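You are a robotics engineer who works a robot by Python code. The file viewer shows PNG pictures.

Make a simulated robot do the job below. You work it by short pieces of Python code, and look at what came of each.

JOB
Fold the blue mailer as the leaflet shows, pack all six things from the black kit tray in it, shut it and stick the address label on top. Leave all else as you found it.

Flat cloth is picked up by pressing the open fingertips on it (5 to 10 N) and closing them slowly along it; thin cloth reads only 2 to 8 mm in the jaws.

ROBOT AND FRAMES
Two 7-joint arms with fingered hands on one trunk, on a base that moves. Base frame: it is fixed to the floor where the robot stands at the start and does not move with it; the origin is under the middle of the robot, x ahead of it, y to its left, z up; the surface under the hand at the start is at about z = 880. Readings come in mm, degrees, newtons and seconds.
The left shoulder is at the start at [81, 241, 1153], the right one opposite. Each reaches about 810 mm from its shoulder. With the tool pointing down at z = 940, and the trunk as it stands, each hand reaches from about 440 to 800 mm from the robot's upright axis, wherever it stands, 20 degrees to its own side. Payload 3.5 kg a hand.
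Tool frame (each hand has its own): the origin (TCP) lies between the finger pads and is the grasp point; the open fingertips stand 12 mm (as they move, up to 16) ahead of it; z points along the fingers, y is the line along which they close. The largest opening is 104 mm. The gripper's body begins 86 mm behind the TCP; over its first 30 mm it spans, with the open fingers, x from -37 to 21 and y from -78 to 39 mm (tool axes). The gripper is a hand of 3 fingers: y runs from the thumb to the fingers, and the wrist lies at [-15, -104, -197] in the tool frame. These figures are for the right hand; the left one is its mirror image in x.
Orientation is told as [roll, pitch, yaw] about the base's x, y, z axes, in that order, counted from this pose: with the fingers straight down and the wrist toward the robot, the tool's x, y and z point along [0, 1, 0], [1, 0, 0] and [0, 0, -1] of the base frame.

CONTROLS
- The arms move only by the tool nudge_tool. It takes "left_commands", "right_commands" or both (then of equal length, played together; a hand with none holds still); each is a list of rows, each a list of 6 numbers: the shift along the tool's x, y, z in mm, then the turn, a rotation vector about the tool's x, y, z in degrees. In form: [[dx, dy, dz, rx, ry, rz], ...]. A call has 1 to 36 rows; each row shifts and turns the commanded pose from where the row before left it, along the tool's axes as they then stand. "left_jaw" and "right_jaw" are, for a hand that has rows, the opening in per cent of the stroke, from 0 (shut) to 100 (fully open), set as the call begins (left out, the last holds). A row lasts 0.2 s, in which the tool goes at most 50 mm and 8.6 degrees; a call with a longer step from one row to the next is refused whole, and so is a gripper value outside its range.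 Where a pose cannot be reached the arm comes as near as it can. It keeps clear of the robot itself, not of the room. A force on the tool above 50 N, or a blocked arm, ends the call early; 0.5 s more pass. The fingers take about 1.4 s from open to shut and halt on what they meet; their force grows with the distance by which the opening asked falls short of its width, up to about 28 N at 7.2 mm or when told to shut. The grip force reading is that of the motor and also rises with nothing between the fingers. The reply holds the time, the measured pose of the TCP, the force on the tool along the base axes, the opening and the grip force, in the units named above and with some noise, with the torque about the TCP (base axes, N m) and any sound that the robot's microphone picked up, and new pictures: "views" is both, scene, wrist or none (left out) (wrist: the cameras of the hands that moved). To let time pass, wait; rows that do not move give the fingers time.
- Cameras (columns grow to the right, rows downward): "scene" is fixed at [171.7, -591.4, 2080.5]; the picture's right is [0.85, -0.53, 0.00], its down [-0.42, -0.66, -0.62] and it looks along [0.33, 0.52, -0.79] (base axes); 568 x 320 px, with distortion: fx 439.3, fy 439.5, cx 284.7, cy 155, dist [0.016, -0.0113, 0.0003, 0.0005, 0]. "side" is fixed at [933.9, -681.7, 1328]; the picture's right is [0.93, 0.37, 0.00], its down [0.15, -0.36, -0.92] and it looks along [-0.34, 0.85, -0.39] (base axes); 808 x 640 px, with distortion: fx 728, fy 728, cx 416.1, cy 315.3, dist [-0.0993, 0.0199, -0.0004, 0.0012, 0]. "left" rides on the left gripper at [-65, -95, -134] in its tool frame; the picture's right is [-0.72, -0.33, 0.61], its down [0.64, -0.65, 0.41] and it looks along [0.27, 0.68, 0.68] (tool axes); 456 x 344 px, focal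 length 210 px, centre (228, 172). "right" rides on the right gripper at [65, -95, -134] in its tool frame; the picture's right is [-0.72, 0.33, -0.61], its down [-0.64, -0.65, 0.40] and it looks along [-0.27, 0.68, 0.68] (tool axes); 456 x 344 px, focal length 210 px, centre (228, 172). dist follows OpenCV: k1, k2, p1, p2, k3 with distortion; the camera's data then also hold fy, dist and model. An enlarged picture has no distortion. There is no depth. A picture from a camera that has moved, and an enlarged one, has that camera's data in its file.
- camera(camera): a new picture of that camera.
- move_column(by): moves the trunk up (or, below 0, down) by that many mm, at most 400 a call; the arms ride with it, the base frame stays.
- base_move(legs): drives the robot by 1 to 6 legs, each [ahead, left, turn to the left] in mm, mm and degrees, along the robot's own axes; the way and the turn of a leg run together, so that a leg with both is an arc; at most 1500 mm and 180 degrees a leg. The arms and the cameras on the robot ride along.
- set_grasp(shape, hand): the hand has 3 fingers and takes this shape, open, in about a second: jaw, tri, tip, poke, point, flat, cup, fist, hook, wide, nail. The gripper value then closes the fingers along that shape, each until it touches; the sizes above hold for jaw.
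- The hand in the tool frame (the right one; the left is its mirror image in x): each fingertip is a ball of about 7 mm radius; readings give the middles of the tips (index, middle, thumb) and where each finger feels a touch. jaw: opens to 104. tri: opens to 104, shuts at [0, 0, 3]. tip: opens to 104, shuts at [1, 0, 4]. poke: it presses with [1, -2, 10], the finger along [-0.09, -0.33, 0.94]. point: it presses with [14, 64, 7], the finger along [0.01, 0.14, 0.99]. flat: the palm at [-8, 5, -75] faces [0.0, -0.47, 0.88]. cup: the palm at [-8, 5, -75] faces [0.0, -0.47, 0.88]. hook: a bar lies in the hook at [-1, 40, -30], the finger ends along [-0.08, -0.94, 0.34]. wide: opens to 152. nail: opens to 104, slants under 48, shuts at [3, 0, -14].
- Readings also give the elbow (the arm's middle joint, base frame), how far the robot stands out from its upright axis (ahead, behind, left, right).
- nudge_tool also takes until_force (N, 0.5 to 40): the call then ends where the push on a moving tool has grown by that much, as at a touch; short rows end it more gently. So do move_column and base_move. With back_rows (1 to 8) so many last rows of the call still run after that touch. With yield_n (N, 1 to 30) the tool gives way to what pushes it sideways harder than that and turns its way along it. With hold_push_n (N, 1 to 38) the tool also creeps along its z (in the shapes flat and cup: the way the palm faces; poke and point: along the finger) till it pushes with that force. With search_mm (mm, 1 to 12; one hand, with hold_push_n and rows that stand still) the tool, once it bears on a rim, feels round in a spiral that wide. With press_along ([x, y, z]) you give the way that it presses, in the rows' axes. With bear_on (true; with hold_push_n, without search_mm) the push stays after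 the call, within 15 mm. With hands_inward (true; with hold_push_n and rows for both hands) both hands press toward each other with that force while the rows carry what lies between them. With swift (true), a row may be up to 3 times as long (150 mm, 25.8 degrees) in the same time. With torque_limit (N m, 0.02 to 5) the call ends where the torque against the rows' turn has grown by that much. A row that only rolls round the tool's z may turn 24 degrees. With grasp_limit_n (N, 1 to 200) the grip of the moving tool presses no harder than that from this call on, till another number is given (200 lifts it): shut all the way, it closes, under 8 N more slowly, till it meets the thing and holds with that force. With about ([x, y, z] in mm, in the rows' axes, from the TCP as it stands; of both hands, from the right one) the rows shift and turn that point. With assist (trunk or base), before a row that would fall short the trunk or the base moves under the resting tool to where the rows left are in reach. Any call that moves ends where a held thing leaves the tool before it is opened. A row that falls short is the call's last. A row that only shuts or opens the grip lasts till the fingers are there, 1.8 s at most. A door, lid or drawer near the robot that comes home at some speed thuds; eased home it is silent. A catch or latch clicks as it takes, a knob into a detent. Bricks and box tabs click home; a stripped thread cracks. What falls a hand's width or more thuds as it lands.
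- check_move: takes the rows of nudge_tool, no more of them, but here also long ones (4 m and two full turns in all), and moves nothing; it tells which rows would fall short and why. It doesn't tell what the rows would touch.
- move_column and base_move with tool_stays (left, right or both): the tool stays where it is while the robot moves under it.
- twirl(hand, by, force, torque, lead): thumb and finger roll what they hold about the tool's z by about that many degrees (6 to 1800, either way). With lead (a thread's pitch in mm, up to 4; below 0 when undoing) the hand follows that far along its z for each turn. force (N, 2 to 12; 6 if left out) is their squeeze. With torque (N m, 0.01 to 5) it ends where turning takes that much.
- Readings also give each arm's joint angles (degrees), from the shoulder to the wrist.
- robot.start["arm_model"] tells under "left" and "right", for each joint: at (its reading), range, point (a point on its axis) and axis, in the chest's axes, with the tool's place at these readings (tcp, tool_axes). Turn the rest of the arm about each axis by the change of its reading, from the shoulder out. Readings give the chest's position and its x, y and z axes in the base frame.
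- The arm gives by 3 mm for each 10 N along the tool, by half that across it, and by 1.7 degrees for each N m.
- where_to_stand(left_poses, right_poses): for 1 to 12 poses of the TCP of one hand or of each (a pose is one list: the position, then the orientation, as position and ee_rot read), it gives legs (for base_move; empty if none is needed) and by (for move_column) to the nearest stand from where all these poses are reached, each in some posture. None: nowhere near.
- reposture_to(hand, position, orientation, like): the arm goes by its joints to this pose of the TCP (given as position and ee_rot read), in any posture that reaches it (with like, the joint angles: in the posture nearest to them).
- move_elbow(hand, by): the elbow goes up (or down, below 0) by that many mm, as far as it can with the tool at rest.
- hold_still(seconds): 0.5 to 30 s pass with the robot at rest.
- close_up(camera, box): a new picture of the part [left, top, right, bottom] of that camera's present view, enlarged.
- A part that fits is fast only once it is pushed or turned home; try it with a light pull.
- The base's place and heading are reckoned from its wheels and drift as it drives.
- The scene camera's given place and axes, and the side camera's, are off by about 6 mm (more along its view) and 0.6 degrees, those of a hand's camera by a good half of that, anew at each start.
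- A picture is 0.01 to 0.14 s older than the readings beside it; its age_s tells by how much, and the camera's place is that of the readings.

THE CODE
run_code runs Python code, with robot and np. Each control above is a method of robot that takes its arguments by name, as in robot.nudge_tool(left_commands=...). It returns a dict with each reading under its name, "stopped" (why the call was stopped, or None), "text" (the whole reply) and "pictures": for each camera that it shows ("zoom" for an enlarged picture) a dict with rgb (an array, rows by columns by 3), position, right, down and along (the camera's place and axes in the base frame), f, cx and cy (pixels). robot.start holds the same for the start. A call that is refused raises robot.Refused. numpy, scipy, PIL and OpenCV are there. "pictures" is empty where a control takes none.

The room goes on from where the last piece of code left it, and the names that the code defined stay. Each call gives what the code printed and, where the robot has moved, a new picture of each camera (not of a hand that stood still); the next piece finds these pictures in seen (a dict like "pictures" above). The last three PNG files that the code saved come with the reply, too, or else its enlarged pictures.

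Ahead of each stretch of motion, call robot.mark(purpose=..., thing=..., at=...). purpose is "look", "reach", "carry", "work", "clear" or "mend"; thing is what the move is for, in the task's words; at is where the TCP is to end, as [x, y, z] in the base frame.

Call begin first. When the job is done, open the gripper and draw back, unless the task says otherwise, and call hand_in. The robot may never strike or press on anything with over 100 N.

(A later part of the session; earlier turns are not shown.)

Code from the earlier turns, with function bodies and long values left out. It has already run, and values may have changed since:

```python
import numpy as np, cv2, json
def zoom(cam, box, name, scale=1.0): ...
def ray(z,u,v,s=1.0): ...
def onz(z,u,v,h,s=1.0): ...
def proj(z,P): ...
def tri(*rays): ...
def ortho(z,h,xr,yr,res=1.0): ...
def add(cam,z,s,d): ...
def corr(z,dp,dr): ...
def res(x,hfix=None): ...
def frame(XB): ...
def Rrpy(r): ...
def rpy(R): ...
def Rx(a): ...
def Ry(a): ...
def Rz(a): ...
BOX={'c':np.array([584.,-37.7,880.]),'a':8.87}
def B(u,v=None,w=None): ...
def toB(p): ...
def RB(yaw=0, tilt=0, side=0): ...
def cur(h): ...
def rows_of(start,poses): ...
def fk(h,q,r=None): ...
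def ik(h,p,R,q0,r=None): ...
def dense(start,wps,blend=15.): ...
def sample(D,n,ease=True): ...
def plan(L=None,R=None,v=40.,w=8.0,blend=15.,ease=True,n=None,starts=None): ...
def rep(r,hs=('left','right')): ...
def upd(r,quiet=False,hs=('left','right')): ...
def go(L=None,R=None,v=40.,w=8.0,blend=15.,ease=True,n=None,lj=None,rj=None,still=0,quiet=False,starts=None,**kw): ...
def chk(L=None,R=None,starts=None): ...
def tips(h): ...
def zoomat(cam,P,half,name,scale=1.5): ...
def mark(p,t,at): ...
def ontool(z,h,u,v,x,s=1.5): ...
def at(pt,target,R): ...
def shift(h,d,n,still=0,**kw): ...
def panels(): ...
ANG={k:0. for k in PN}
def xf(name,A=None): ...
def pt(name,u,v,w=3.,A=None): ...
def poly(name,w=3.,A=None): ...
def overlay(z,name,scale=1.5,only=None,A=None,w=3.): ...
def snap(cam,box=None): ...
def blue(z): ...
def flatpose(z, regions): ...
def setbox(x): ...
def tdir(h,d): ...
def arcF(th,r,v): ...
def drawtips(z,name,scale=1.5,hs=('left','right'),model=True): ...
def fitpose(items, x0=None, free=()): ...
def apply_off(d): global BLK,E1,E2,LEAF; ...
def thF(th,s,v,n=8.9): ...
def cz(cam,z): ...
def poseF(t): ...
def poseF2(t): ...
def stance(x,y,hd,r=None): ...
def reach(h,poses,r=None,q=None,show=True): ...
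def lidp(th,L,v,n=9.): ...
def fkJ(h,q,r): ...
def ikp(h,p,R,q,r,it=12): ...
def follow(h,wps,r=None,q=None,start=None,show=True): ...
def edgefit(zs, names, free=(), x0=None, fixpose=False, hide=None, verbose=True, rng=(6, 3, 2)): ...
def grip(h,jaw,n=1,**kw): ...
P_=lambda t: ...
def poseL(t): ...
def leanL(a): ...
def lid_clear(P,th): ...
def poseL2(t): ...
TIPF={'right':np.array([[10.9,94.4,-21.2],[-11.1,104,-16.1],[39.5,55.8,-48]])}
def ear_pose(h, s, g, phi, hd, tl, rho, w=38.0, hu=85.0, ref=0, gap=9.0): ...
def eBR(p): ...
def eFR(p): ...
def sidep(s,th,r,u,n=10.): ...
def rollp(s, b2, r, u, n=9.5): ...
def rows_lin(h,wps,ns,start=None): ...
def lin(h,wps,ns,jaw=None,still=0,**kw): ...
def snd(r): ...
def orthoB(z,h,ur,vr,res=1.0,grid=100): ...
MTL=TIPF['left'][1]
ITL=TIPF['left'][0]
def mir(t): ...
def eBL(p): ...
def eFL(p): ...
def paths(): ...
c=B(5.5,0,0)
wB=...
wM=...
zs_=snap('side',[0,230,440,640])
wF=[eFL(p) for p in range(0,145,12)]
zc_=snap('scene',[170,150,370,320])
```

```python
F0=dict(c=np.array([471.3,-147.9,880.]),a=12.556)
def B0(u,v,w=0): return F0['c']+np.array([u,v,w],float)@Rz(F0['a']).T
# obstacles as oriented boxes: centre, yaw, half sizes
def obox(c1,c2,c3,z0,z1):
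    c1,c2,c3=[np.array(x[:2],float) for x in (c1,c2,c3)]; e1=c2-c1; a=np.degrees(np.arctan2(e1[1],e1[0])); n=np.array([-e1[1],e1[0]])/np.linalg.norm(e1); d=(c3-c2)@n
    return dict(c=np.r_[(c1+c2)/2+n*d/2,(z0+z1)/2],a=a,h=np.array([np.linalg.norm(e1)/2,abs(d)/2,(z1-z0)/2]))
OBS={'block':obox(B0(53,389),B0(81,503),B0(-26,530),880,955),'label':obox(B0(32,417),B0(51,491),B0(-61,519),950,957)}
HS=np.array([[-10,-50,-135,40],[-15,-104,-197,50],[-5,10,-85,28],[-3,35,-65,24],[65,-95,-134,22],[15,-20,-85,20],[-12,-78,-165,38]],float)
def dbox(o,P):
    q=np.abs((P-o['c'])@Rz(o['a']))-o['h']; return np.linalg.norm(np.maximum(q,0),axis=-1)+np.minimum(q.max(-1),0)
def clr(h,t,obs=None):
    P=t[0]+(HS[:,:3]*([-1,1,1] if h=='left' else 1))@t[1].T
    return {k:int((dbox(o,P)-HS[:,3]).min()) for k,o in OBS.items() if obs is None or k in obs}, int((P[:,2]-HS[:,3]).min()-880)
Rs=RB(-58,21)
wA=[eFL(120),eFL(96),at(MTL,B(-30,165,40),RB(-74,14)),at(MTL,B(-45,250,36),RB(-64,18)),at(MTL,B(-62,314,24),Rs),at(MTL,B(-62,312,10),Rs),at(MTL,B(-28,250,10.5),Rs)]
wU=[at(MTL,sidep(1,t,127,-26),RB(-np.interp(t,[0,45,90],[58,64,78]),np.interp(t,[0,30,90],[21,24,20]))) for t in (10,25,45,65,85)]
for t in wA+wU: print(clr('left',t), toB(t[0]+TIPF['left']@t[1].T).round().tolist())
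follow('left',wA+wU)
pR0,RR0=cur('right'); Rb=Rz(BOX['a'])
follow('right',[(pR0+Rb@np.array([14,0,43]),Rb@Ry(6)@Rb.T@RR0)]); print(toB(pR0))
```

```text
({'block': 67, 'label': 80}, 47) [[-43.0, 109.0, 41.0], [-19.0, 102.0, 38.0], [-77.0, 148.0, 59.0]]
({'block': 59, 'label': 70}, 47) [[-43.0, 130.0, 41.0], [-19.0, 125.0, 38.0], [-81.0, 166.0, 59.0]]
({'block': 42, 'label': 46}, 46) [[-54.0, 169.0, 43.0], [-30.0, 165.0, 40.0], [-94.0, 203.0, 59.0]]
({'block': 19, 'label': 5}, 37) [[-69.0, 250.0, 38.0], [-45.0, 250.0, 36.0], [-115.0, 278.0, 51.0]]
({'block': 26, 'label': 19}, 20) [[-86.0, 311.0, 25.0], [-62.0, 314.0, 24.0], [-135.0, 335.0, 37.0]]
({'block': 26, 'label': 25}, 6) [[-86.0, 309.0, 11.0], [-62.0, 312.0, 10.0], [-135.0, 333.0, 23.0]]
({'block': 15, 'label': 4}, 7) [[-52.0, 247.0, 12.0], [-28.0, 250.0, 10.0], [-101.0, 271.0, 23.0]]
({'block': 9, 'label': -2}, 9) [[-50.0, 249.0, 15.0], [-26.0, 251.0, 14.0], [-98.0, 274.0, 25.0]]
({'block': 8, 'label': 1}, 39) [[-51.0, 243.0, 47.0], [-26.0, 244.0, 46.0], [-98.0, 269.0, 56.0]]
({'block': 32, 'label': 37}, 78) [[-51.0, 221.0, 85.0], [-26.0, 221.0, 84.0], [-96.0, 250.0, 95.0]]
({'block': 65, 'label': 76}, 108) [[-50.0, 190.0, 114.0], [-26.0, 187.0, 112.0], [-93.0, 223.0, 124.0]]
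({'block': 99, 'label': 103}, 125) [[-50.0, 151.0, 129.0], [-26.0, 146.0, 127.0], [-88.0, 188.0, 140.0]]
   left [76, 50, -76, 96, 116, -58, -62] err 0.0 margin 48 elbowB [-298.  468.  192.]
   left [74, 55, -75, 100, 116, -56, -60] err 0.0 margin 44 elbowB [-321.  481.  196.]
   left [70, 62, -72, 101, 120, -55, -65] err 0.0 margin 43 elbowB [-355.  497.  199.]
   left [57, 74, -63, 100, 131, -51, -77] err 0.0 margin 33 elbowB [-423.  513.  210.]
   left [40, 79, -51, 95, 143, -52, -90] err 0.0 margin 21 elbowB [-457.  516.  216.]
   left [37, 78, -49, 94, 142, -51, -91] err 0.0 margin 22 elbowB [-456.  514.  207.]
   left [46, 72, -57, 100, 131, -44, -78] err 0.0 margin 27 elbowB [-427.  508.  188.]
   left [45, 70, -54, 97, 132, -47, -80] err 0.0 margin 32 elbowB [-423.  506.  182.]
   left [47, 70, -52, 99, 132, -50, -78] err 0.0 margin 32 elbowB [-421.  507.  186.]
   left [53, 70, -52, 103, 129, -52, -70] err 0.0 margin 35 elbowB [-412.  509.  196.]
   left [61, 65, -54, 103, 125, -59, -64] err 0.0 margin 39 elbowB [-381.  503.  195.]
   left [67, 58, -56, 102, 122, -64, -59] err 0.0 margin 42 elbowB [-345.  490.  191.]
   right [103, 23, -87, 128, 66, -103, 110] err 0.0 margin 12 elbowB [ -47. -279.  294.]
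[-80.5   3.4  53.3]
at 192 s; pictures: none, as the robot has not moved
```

```python
Rs=RB(-48,21)
wA=[eFL(120),eFL(96),at(MTL,B(-34,165,42),RB(-70,13)),at(MTL,B(-52,250,40),RB(-54,16)),at(MTL,B(-70,314,24),Rs),at(MTL,B(-70,312,10),Rs),at(MTL,B(-30,254,10.5),Rs)]
wU=[at(MTL,sidep(1,t,129,-28),RB(-np.interp(t,[0,25,45,90],[48,50,60,78]),np.interp(t,[0,30,90],[21,23,20]))) for t in (10,25,45,65,85)]
for t in wA+wU: print(clr('left',t), toB(t[0]+TIPF['left']@t[1].T).round().tolist())
follow('left',wA+wU)
```

```text
({'block': 67, 'label': 80}, 47) [[-43.0, 109.0, 41.0], [-19.0, 102.0, 38.0], [-77.0, 148.0, 59.0]]
({'block': 59, 'label': 70}, 47) [[-43.0, 130.0, 41.0], [-19.0, 125.0, 38.0], [-81.0, 166.0, 59.0]]
({'block': 54, 'label': 56}, 50) [[-58.0, 167.0, 45.0], [-34.0, 165.0, 42.0], [-100.0, 199.0, 62.0]]
({'block': 55, 'label': 42}, 43) [[-76.0, 246.0, 42.0], [-52.0, 250.0, 40.0], [-125.0, 265.0, 57.0]]
({'block': 48, 'label': 43}, 20) [[-94.0, 307.0, 25.0], [-70.0, 314.0, 24.0], [-145.0, 322.0, 37.0]]
({'block': 50, 'label': 48}, 6) [[-94.0, 305.0, 11.0], [-70.0, 312.0, 10.0], [-145.0, 320.0, 23.0]]
({'block': 45, 'label': 35}, 7) [[-54.0, 247.0, 12.0], [-30.0, 254.0, 10.0], [-105.0, 262.0, 23.0]]
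({'block': 41, 'label': 31}, 10) [[-52.0, 247.0, 15.0], [-28.0, 253.0, 14.0], [-103.0, 263.0, 26.0]]
({'block': 43, 'label': 35}, 41) [[-52.0, 240.0, 48.0], [-28.0, 246.0, 47.0], [-103.0, 257.0, 58.0]]
({'block': 44, 'label': 46}, 80) [[-52.0, 221.0, 87.0], [-28.0, 223.0, 86.0], [-100.0, 247.0, 97.0]]
({'block': 71, 'label': 81}, 110) [[-52.0, 190.0, 115.0], [-28.0, 188.0, 114.0], [-96.0, 221.0, 126.0]]
({'block': 101, 'label': 105}, 127) [[-52.0, 151.0, 131.0], [-28.0, 146.0, 129.0], [-91.0, 188.0, 142.0]]
   left [76, 50, -76, 96, 116, -58, -62] err 0.0 margin 48 elbowB [-298.  468.  192.]
   left [74, 55, -75, 100, 116, -56, -60] err 0.0 margin 44 elbowB [-321.  481.  196.]
   left [71, 65, -73, 107, 117, -50, -59] err 0.0 margin 37 elbowB [-369.  503.  207.]
   left [60, 82, -70, 114, 126, -37, -64] err 0.0 margin 30 elbowB [-455.  519.  239.]
   left [44, 89, -64, 107, 153, -34, -94] err 0.1 margin 11 elbowB [-485.  519.  255.]
   left [39, 87, -61, 106, 153, -33, -96] err 0.1 margin 11 elbowB [-481.  518.  247.]
   left [54, 79, -72, 110, 134, -25, -75] err 0.0 margin 20 elbowB [-447.  517.  220.]
   left [52, 78, -70, 109, 135, -27, -76] err 0.0 margin 29 elbowB [-445.  516.  216.]
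   left [55, 80, -68, 112, 133, -29, -71] err 0.0 margin 31 elbowB [-448.  518.  226.]
   left [61, 75, -64, 108, 131, -44, -68] err 0.0 margin 32 elbowB [-424.  516.  221.]
   left [68, 69, -64, 106, 128, -53, -63] err 0.0 margin 36 elbowB [-390.  510.  216.]
   left [73, 61, -65, 103, 126, -60, -61] err 0.0 margin 38 elbowB [-348.  497.  210.]
at 192 s; pictures: none, as the robot has not moved
```

```python
mark('reach','blue mailer, left side wall',wA[-1][0])
go(L=wA[:5],v=35,blend=6,quiet=True)
ANG['eFL']=93
pR0,RR0=cur('right'); Rb=Rz(BOX['a'])
r=go(R=[(pR0+Rb@np.array([14,0,43]),Rb@Ry(6)@Rb.T@RR0)],L=wA[5:6],v=14)
zs_=snap('side',[0,230,440,640]); drawtips(zs_,'a.png',model=False)
zc_=snap('scene',[150,140,350,320]); drawtips(zc_,'b.png',2)
drawtips(snap('left'),'c.png',2.5)
```

```text
t 196.2 stopped: None
  left B [-140.1  371.   -41.3] rpyB [  0.1 -20.9 -48.1] F_B [-0.3 -0.4  0. ] w 0.0 g 0.1 q [52, 88, -74, 107, 154, -33, -97]
  right B [-65.1   1.4  90.9] rpyB [0.7 6.  3.2] F_B [-1.4  0.3  0.7] w 0.2 g 27.8 q [108, 23, -92, 128, 68, -98, 112]
   | right_touch: [[4.3, -5.0, 2.9], [-11.1, -5.1, 3.0], [-0.7, -7.6, 2.0]]
   | left joints allow a turn about the tool's z of: [150.0, -30.0]
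   | right joints allow a turn about the tool's z of: [110.0, -260.0]
   | stops so far: 1, the hardest at 52 N
at 196 s; pictures: scene, right, left, side, a.png, b.png, c.png
```

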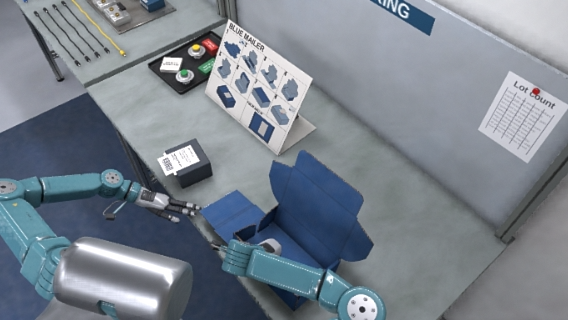

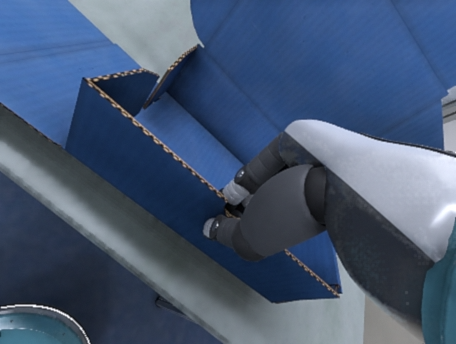

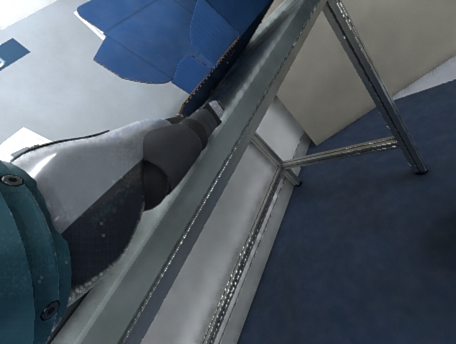

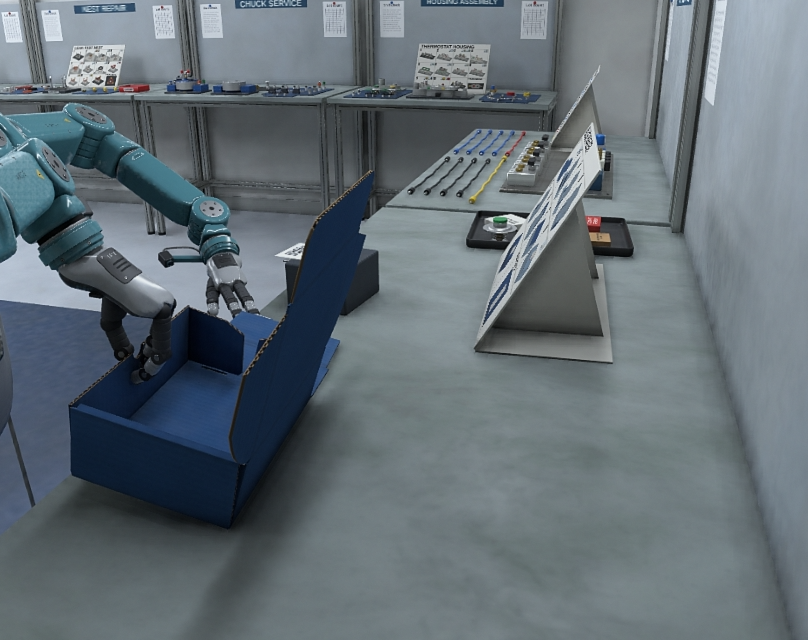

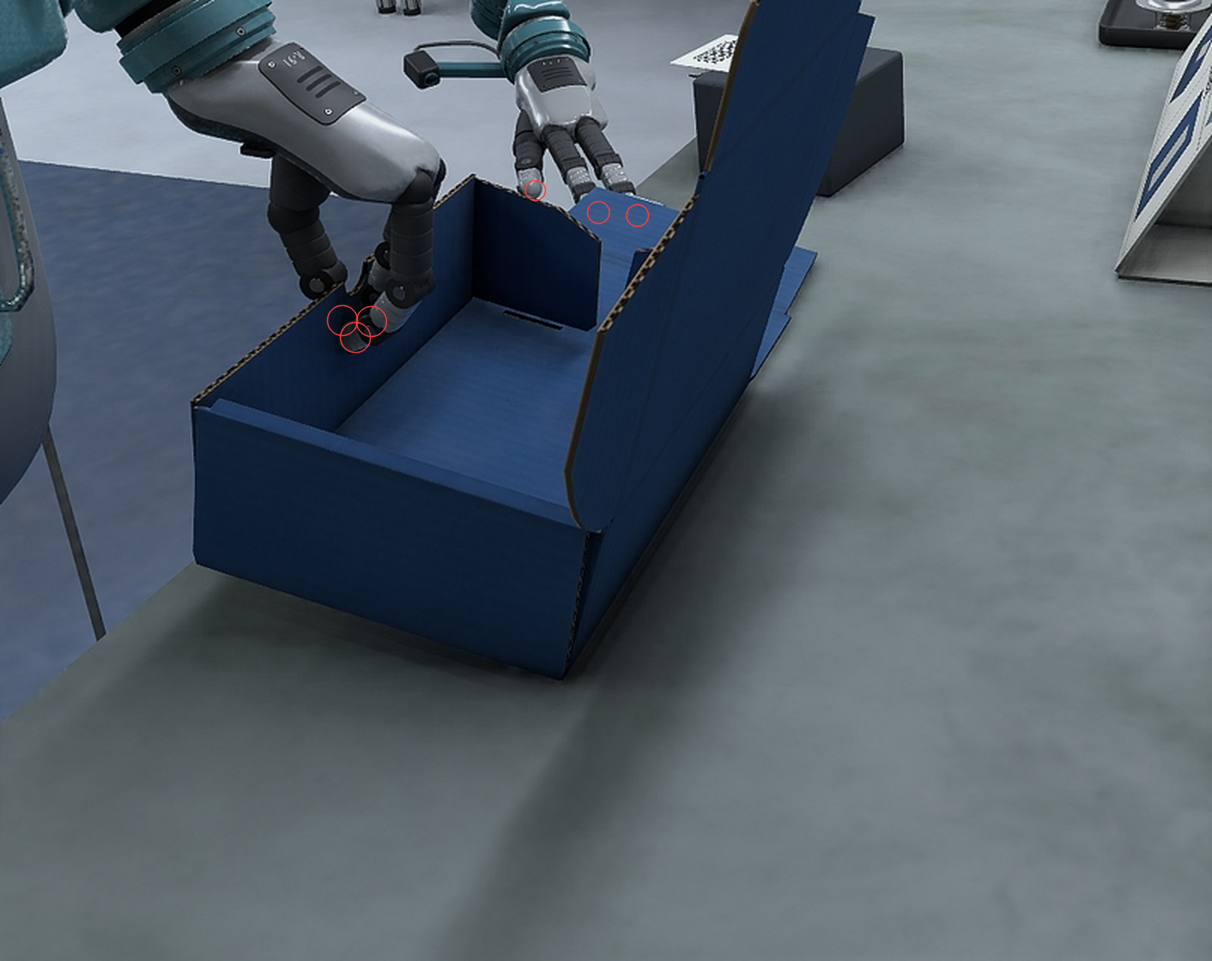

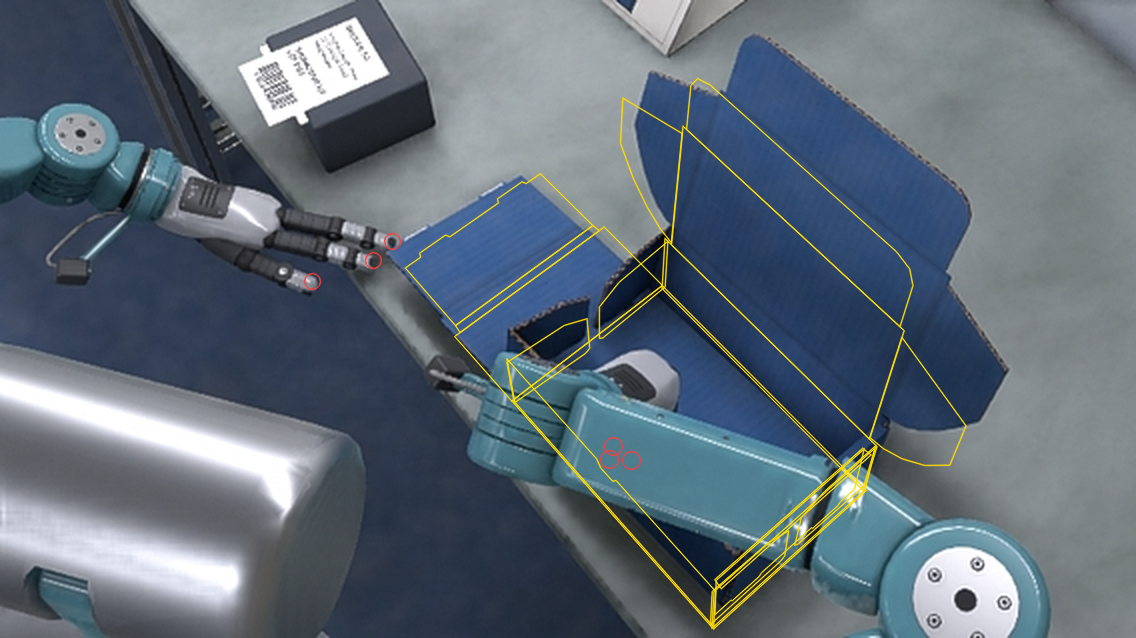

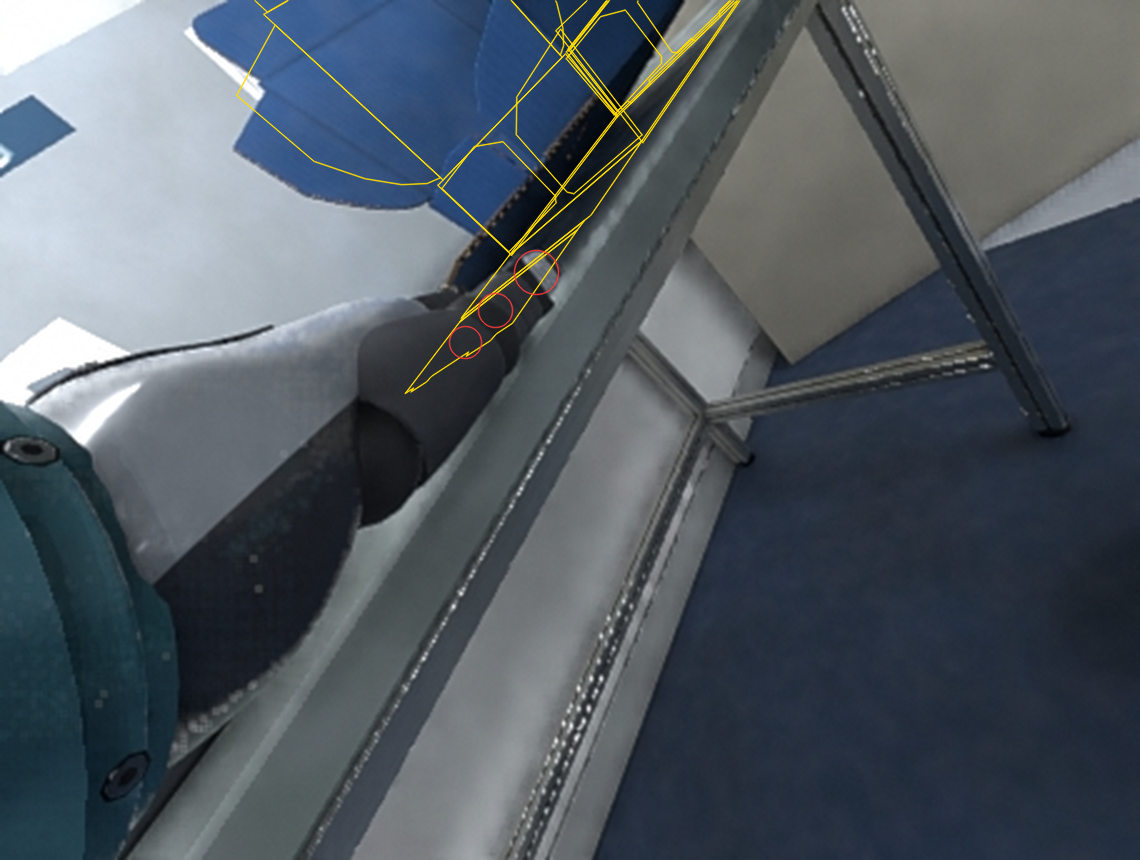

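```python
go(L=[at(MTL,B(-30,252,10.5),Rs)],v=22,quiet=True)
mark('carry','blue mailer',B(-80,3,56))
go(R=[(pR0+Rb@np.array([0,0,3]),RR0)],v=14,quiet=True)
r=upd(robot.nudge_tool(right_commands=[[0.]*6]*4,hold_push_n=14,bear_on=True))
ANG['oL']=8; ANG['front']=87
zs_=snap('side',[0,230,440,640]); drawtips(zs_,'a.png')
zc_=snap('scene',[150,140,350,320]); drawtips(zc_,'b.png',2)
drawtips(snap('right'),'c.png',2.5)
```

```text
t 200.0 stopped: None
  left B [-99.2 313.6 -40.9] rpyB [  0.2 -20.9 -48.1] F_B [ 0.9  0.3 -1.6] w 95.9 g 0.0 q [60, 79, -79, 110, 136, -25, -76]
  right B [-79.5   4.5  52.2] rpyB [ 0.3 -0.2  3.5] F_B [-1.2 -0.3 15.4] w 0.2 g 28.2 q [104, 19, -99, 133, 56, -102, 121]
   | left_mean force: [-0.07, 0.2, -0.6]
   | left_touch: [[-13.0, 71.1, -60.5], -, -]
   | right_mean force: [-0.25, -1.02, 7.52]
   | right_still pressing with: 14
   | right_touch: [[5.4, -4.5, 2.6], [-12.2, -5.0, 2.9], [-2.1, -8.3, 1.8]]
   | right joints allow a turn about the tool's z of: [60.0, -270.0]
   | stops so far: 1, the hardest at 52 N
at 200 s; pictures: scene, right, left, side, a.png, b.png, c.png
```

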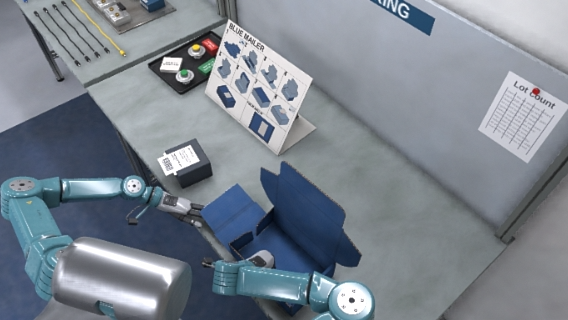

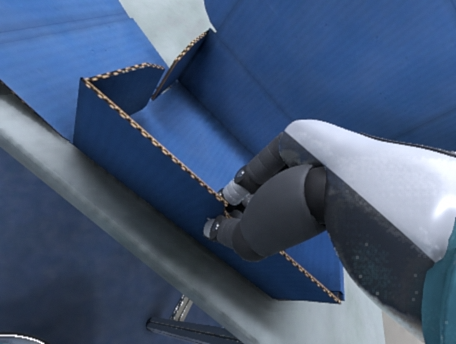

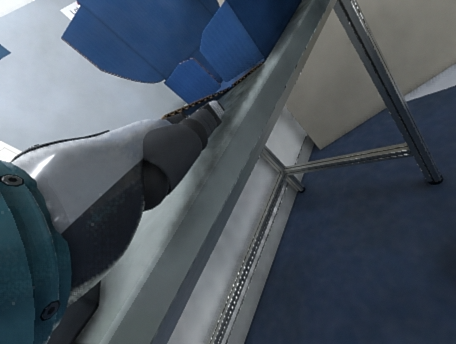

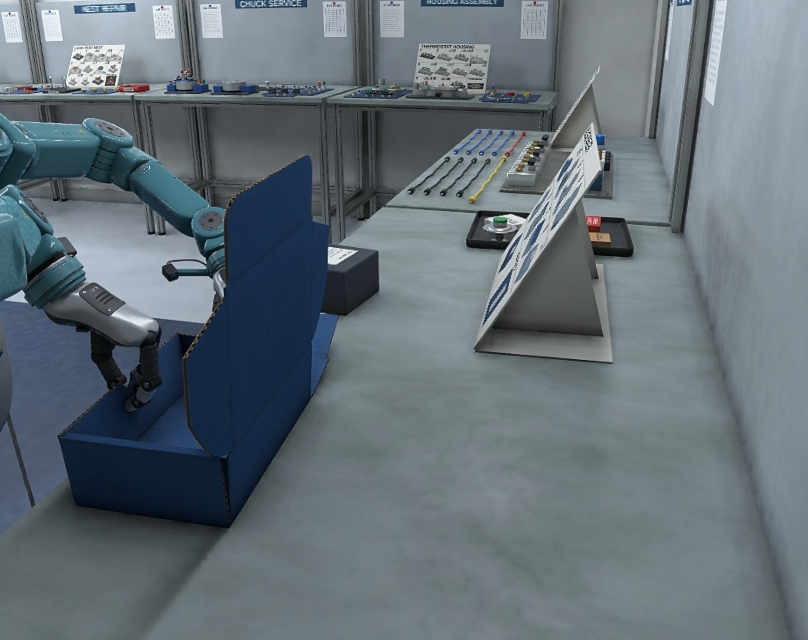

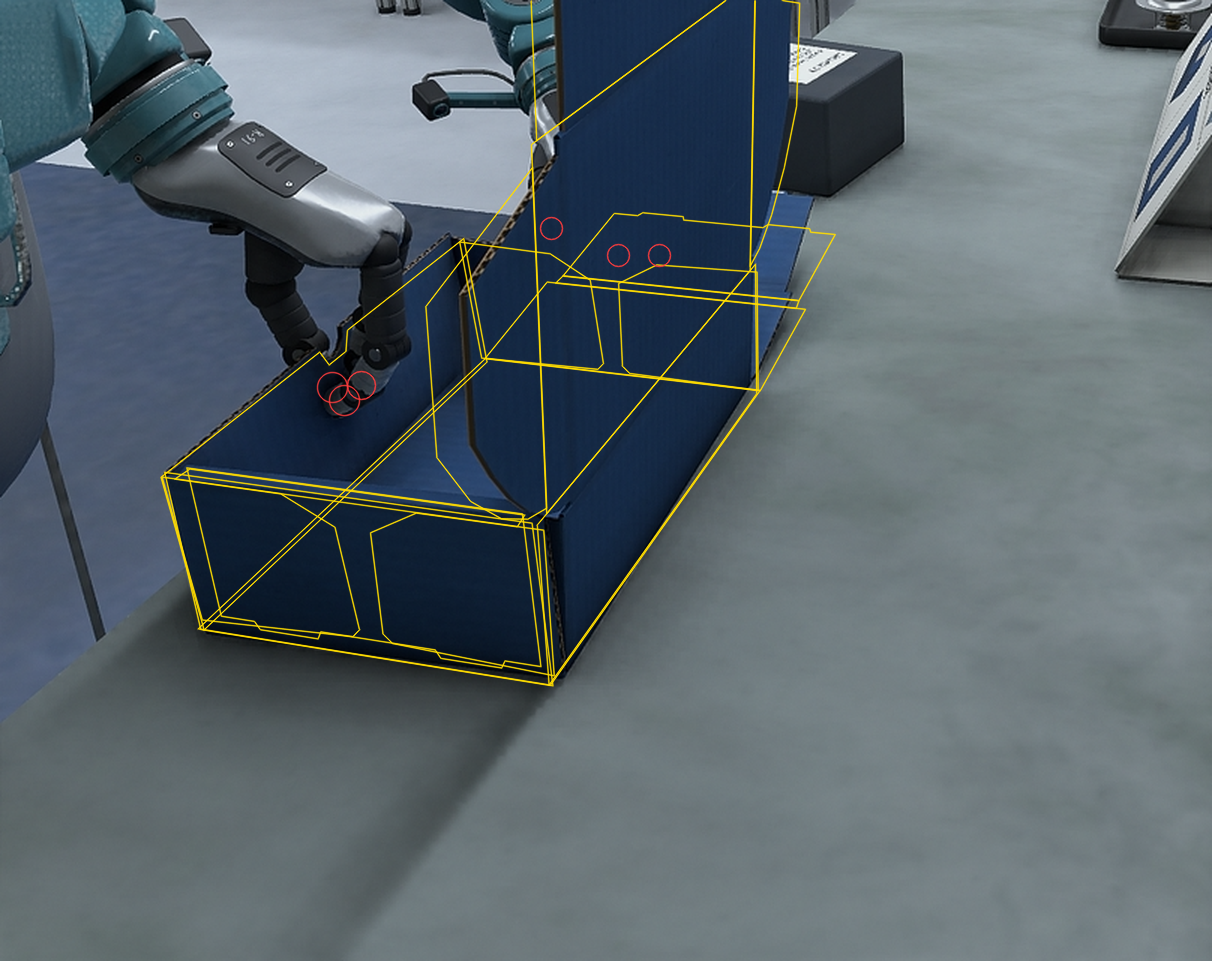

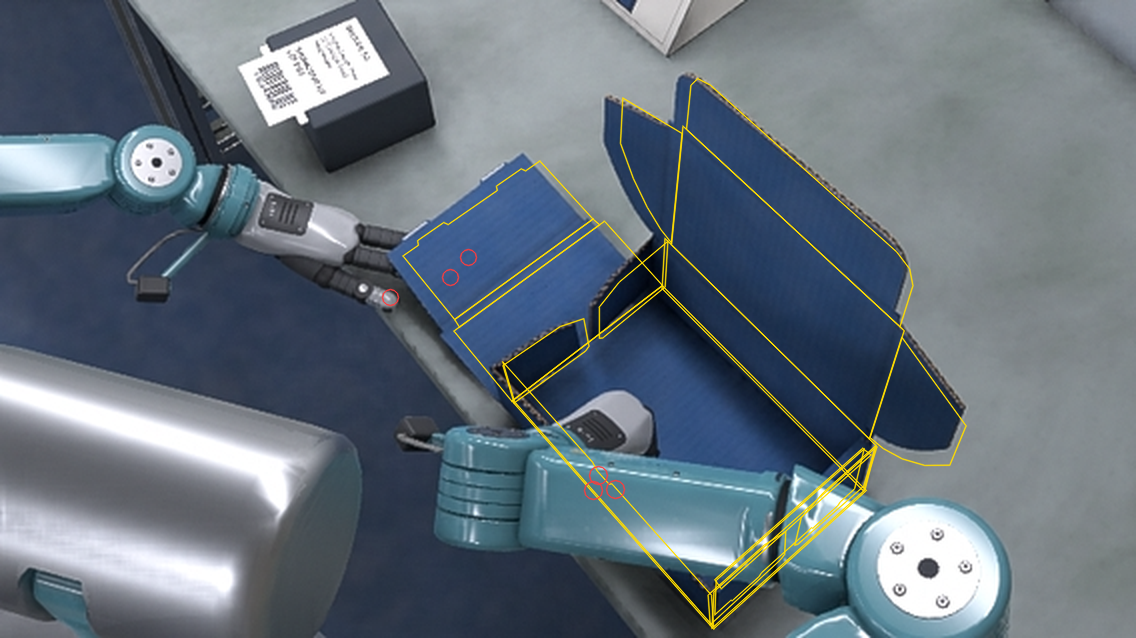

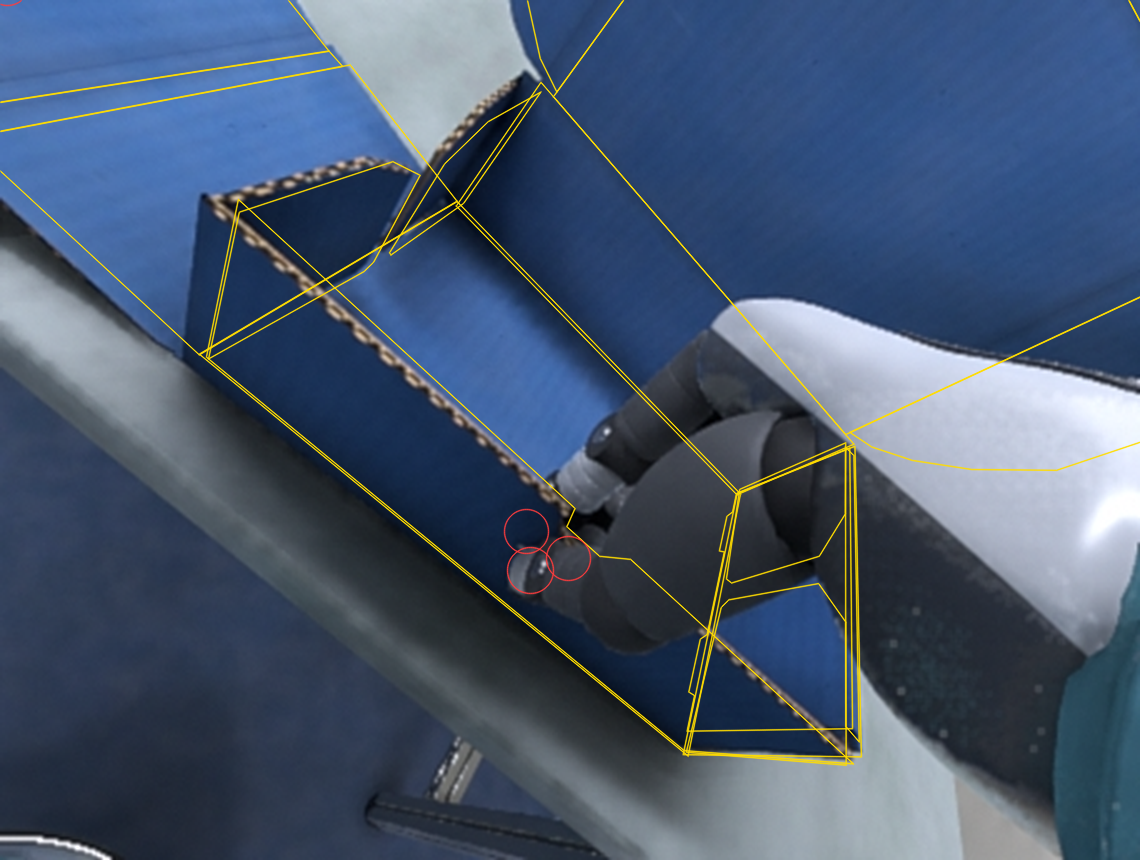

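```python
fitpose([(zs_,1.5,'oR',(-82.7,-124.5,0.),(209,631)),(zs_,1.5,'oR',(82.7,-124.5,0.),(562,678)),(zs_,1.5,'oR',(-82.7,-204,0.),(169,473)),(zs_,1.5,'oR',(82.7,-204,0.),(548,515)),
 (zs_,1.5,'wR',(288,-184,1.5),(462,293)),(zs_,1.5,'front',(-159.3,123,1.5),(449,236)),(zc_,2,'wR',(288,-184,1.5),(963,409)),(zc_,2,'wL',(288,184,1.5),(607,97)),(zc_,2,'front',(-159.3,123,1.5),(496,366))],free=['back','front'])
print(np.round(toB(tips('left'))),toB(cur('right')[0]))
wU=[at(MTL,sidep(1,t,129,-26),RB(-np.interp(t,[0,25,45,90],[50,52,61,80]),np.interp(t,[0,30,90],[21,23,20]))) for t in (12,18,25,35,45,55,65,75,85,89)]
wO=[at(MTL,rollp(1,b,np.interp(b,[0,60],[44,48]),np.interp(b,[10,100],[-22,-8])),RB(-np.interp(b,[10,100],[82,84]),np.interp(b,[0,100],[20,-4]))) for b in (10,25,40,55,70,85,100)]+[at(MTL,B(-4,66,84),RB(-84,-8))]
for t in wU[:3]+wO: print(clr('left',t), toB(t[0]+TIPF['left']@t[1].T).round().tolist())
follow('left',wU[::3]+wO[::2]+wO[-1:])
```

```text
box [463.5, -146.03, 11.8]
back 87.1
front 88.0
res mm [-1.6  0.6  1.9 -0.2  0.1  0.8 -0.6  0.3 -0.2  1.2  1.5  0.   0.2  0.1 -0.3 -0.4 -1.7  0.2]
[[-42. 243.  15.]
 [-17. 248.  15.]
 [-93. 259.  22.]] [-77.4   3.   52.2]
({'block': 53, 'label': 39}, 14) [[-50.0, 247.0, 20.0], [-26.0, 253.0, 19.0], [-101.0, 265.0, 30.0]]
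({'block': 52, 'label': 39}, 27) [[-50.0, 245.0, 33.0], [-26.0, 250.0, 32.0], [-101.0, 263.0, 43.0]]
({'block': 54, 'label': 42}, 41) [[-50.0, 241.0, 48.0], [-26.0, 246.0, 47.0], [-101.0, 259.0, 58.0]]
({'block': 121, 'label': 126}, 136) [[-45.0, 133.0, 137.0], [-22.0, 125.0, 135.0], [-80.0, 173.0, 150.0]]
({'block': 140, 'label': 147}, 140) [[-43.0, 120.0, 137.0], [-20.0, 112.0, 134.0], [-77.0, 159.0, 154.0]]
({'block': 157, 'label': 165}, 142) [[-40.0, 107.0, 134.0], [-17.0, 99.0, 130.0], [-74.0, 145.0, 153.0]]
({'block': 171, 'label': 181}, 139) [[-38.0, 95.0, 127.0], [-15.0, 87.0, 123.0], [-72.0, 132.0, 149.0]]
({'block': 181, 'label': 193}, 133) [[-36.0, 85.0, 117.0], [-13.0, 78.0, 113.0], [-69.0, 122.0, 142.0]]
({'block': 188, 'label': 202}, 125) [[-33.0, 79.0, 106.0], [-10.0, 72.0, 101.0], [-66.0, 114.0, 133.0]]
({'block': 193, 'label': 210}, 116) [[-31.0, 76.0, 93.0], [-8.0, 69.0, 87.0], [-63.0, 110.0, 122.0]]
({'block': 206, 'label': 223}, 118) [[-27.0, 72.0, 90.0], [-4.0, 66.0, 84.0], [-59.0, 104.0, 122.0]]
   left [54, 81, -73, 112, 139, -26, -79] err 0.0 margin 25 elbowB [-429.  533.  228.]
   left [60, 81, -70, 113, 136, -34, -72] err 0.0 margin 27 elbowB [-424.  534.  235.]
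   left [70, 72, -68, 109, 130, -50, -64] err 0.0 margin 32 elbowB [-376.  527.  226.]
   left [76, 61, -67, 104, 127, -59, -61] err 0.0 margin 36 elbowB [-323.  508.  216.]
   left [79, 58, -68, 102, 125, -63, -59] err 0.0 margin 39 elbowB [-303.  500.  220.]
   left [86, 53, -73, 103, 118, -64, -49] err 0.0 margin 41 elbowB [-276.  488.  236.]
   left [91, 47, -77, 103, 112, -66, -42] err 0.0 margin 41 elbowB [-250.  471.  248.]
   left [94, 42, -81, 101, 107, -69, -38] err 0.0 margin 43 elbowB [-229.  453.  256.]
   left [97, 39, -83, 100, 105, -72, -35] err 0.0 margin 43 elbowB [-217.  442.  265.]
at 200 s; pictures: none, as the robot has not moved
```

```python
mark('work','blue mailer, left side wall',wU[-1][0])
r=go(L=wU,v=26,blend=3)
ANG['oL']=85; ANG['iL']=3; ANG['bL']=3
zs_=snap('side',[0,230,440,640]); drawtips(zs_,'a.png')
zc_=snap('scene',[150,140,350,320]); drawtips(zc_,'b.png',2)
drawtips(snap('right'),'c.png',2.5)
```

```text
t 202.4 stopped: None
  left B [-53.9 223.7  79.9] rpyB [ -0.1 -20.3 -79.5] F_B [0.6 0.3 0.2] w 0.0 g 0.0 q [79, 62, -72, 104, 129, -57, -63]
   | left_touch: [-, [6.8, 114.7, -18.7], -]
   | right_still pressing with: 14
   | right_touch: [[5.7, -5.3, 2.4], [-12.5, -5.4, 1.9], [-1.5, -7.9, 2.0]]
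   | left joints allow a turn about the tool's z of: [140.0, -190.0]
   | stops so far: 1, the hardest at 52 N
at 202 s; pictures: scene, left, side, a.png, b.png, c.png
```

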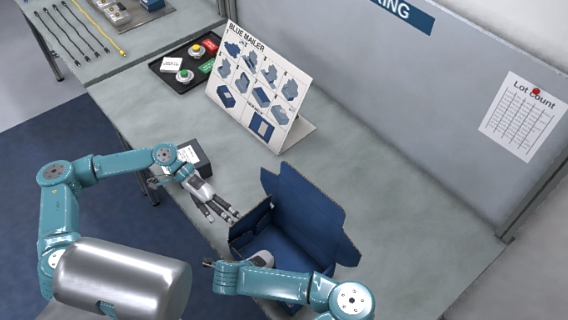

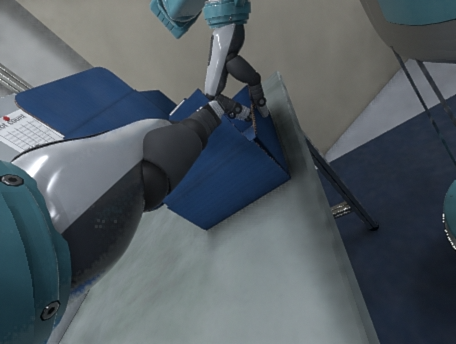

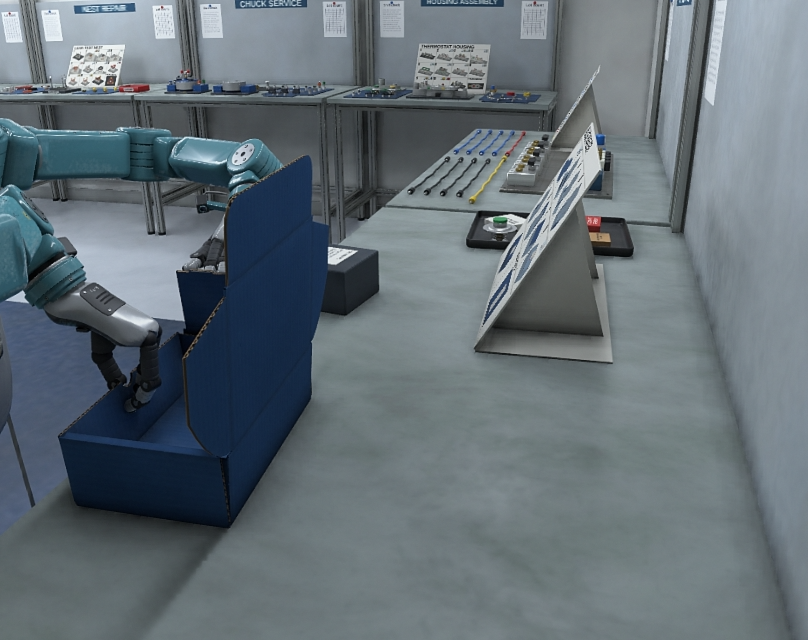

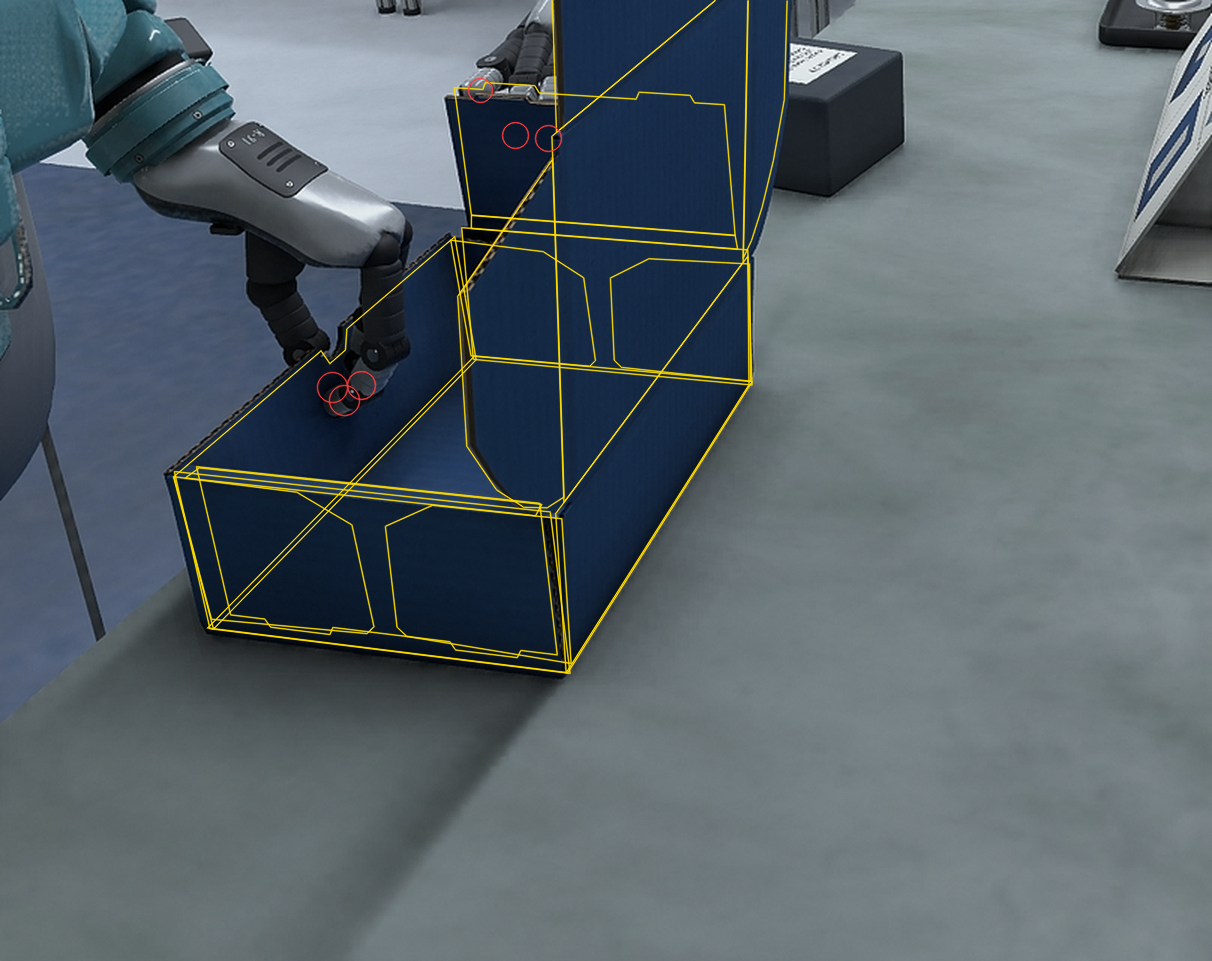

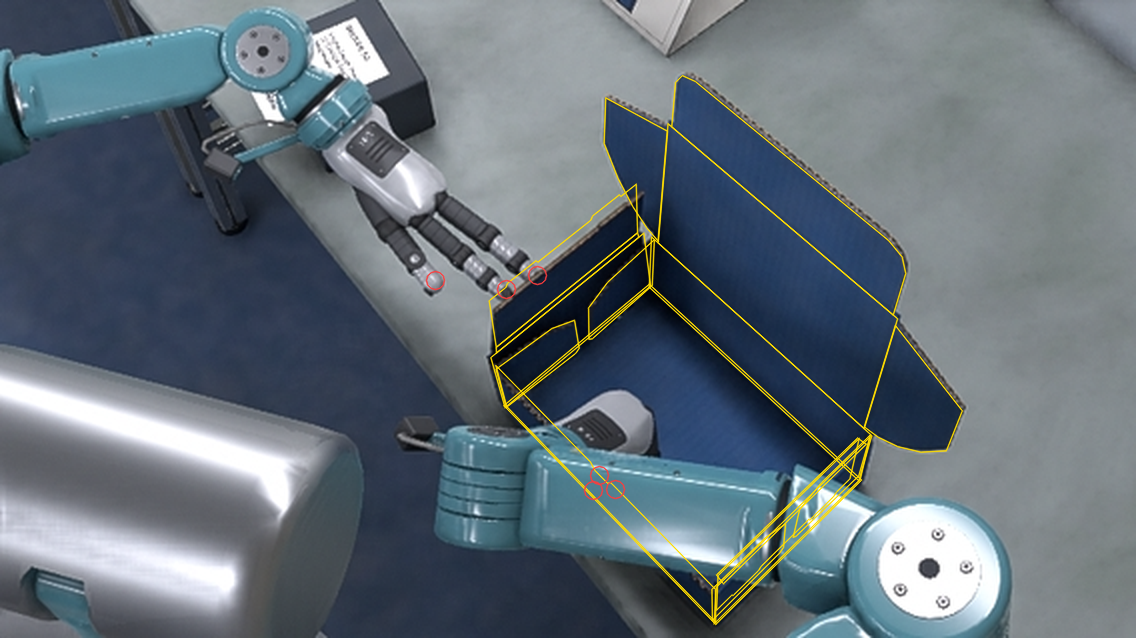

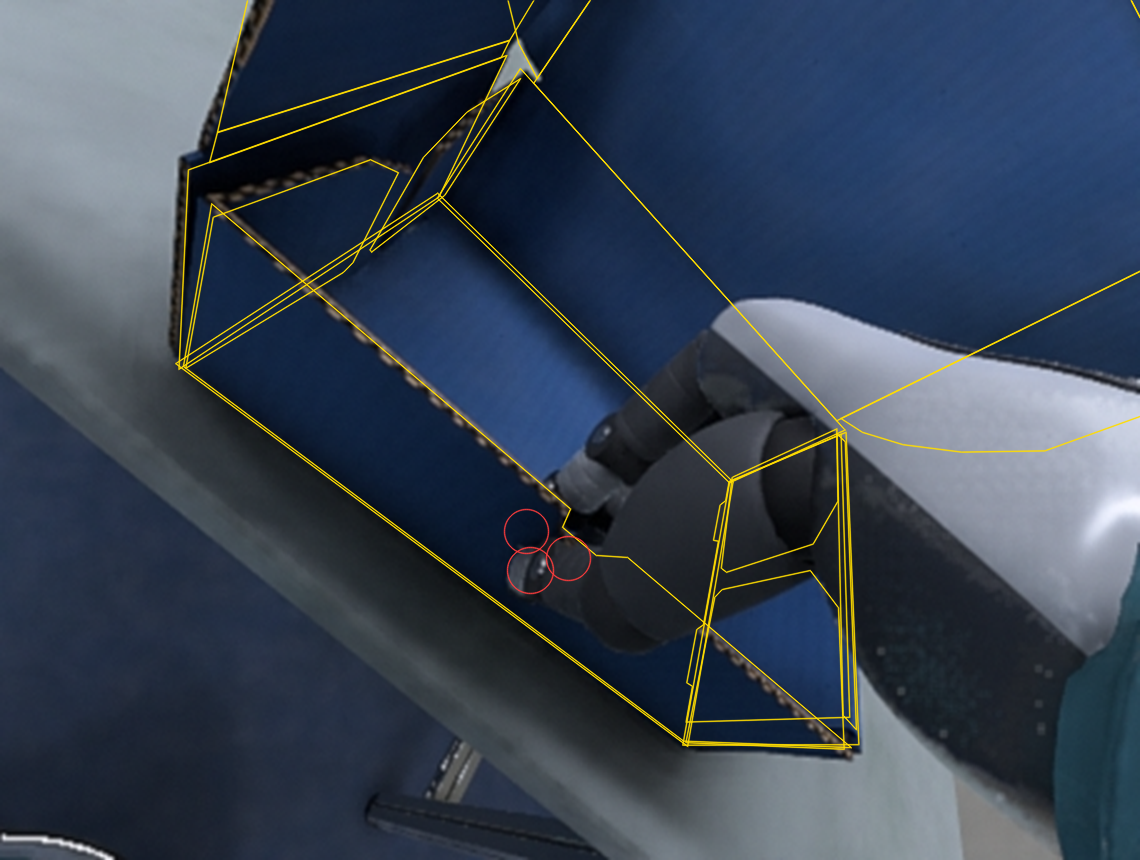

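```python
mark('work','left inner side panel of the mailer',wO[-1][0])
r=go(L=wO,v=14,w=4.5,blend=6)
r=upd(robot.set_grasp(shape='wide',hand='left'))
print(r['left_fingertips'], np.round(toB(tips('left'))))
ANG['oL']=86; ANG['iL']=55; ANG['bL']=55
zs_=snap('side',[0,230,440,640]); drawtips(zs_,'a.png',model=False)
zc_=snap('scene',[170,170,330,300]); drawtips(zc_,'b.png',2,model=False)
drawtips(snap('right'),'c.png',2.5,model=False)
```

```text
t 204.6 stopped: None
  left B [-26.8 170.6  82.5] rpyB [ -0.1   7.6 -84.3] F_B [-2.2  0.2  2.4] w 0.0 g 0.0 q [97, 40, -84, 99, 106, -71, -37]
   | left_touch: [-, [11.0, 108.0, -15.6], -]
   | right_still pressing with: 14
   | right_touch: [[6.4, -4.9, 2.7], [-11.0, -4.6, 1.0], [-1.0, -7.6, 2.6]]
   | left joints allow a turn about the tool's z of: [140.0, -210.0]
   | stops so far: 1, the hardest at 52 N
t 205.5 stopped: None
  left B [-25.3 170.3  82.1] rpyB [  0.    7.4 -84.2] F_B [ 0.8 -1.6  2.6] w 127.0 g 0.1 q [97, 40, -84, 99, 106, -71, -37]
  right B [-77.2   2.9  52.1] rpyB [ 0.3 -0.1  0.9] F_B [-1.2 -0.2 13.4] w 0.2 g 27.8 q [104, 19, -99, 132, 56, -101, 121]
   | left_touch: [-, [9.0, 94.1, -9.7], -]
   | right_still pressing with: 14
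   | right_touch: [[6.7, -4.8, 3.3], [-11.7, -4.5, 1.8], [-0.5, -7.3, 1.6]]
   | stops so far: 1, the hardest at 52 N
[[-5.8, 83.2, -14.6], [10.8, 88.7, -14.6], [-12.0, -72.9, -7.2]] [[-23.  86.  86.]
 [ -5.  82.  85.]
 [-44. 240.  99.]]
at 206 s; pictures: scene, left, side, a.png, b.png, c.png
```

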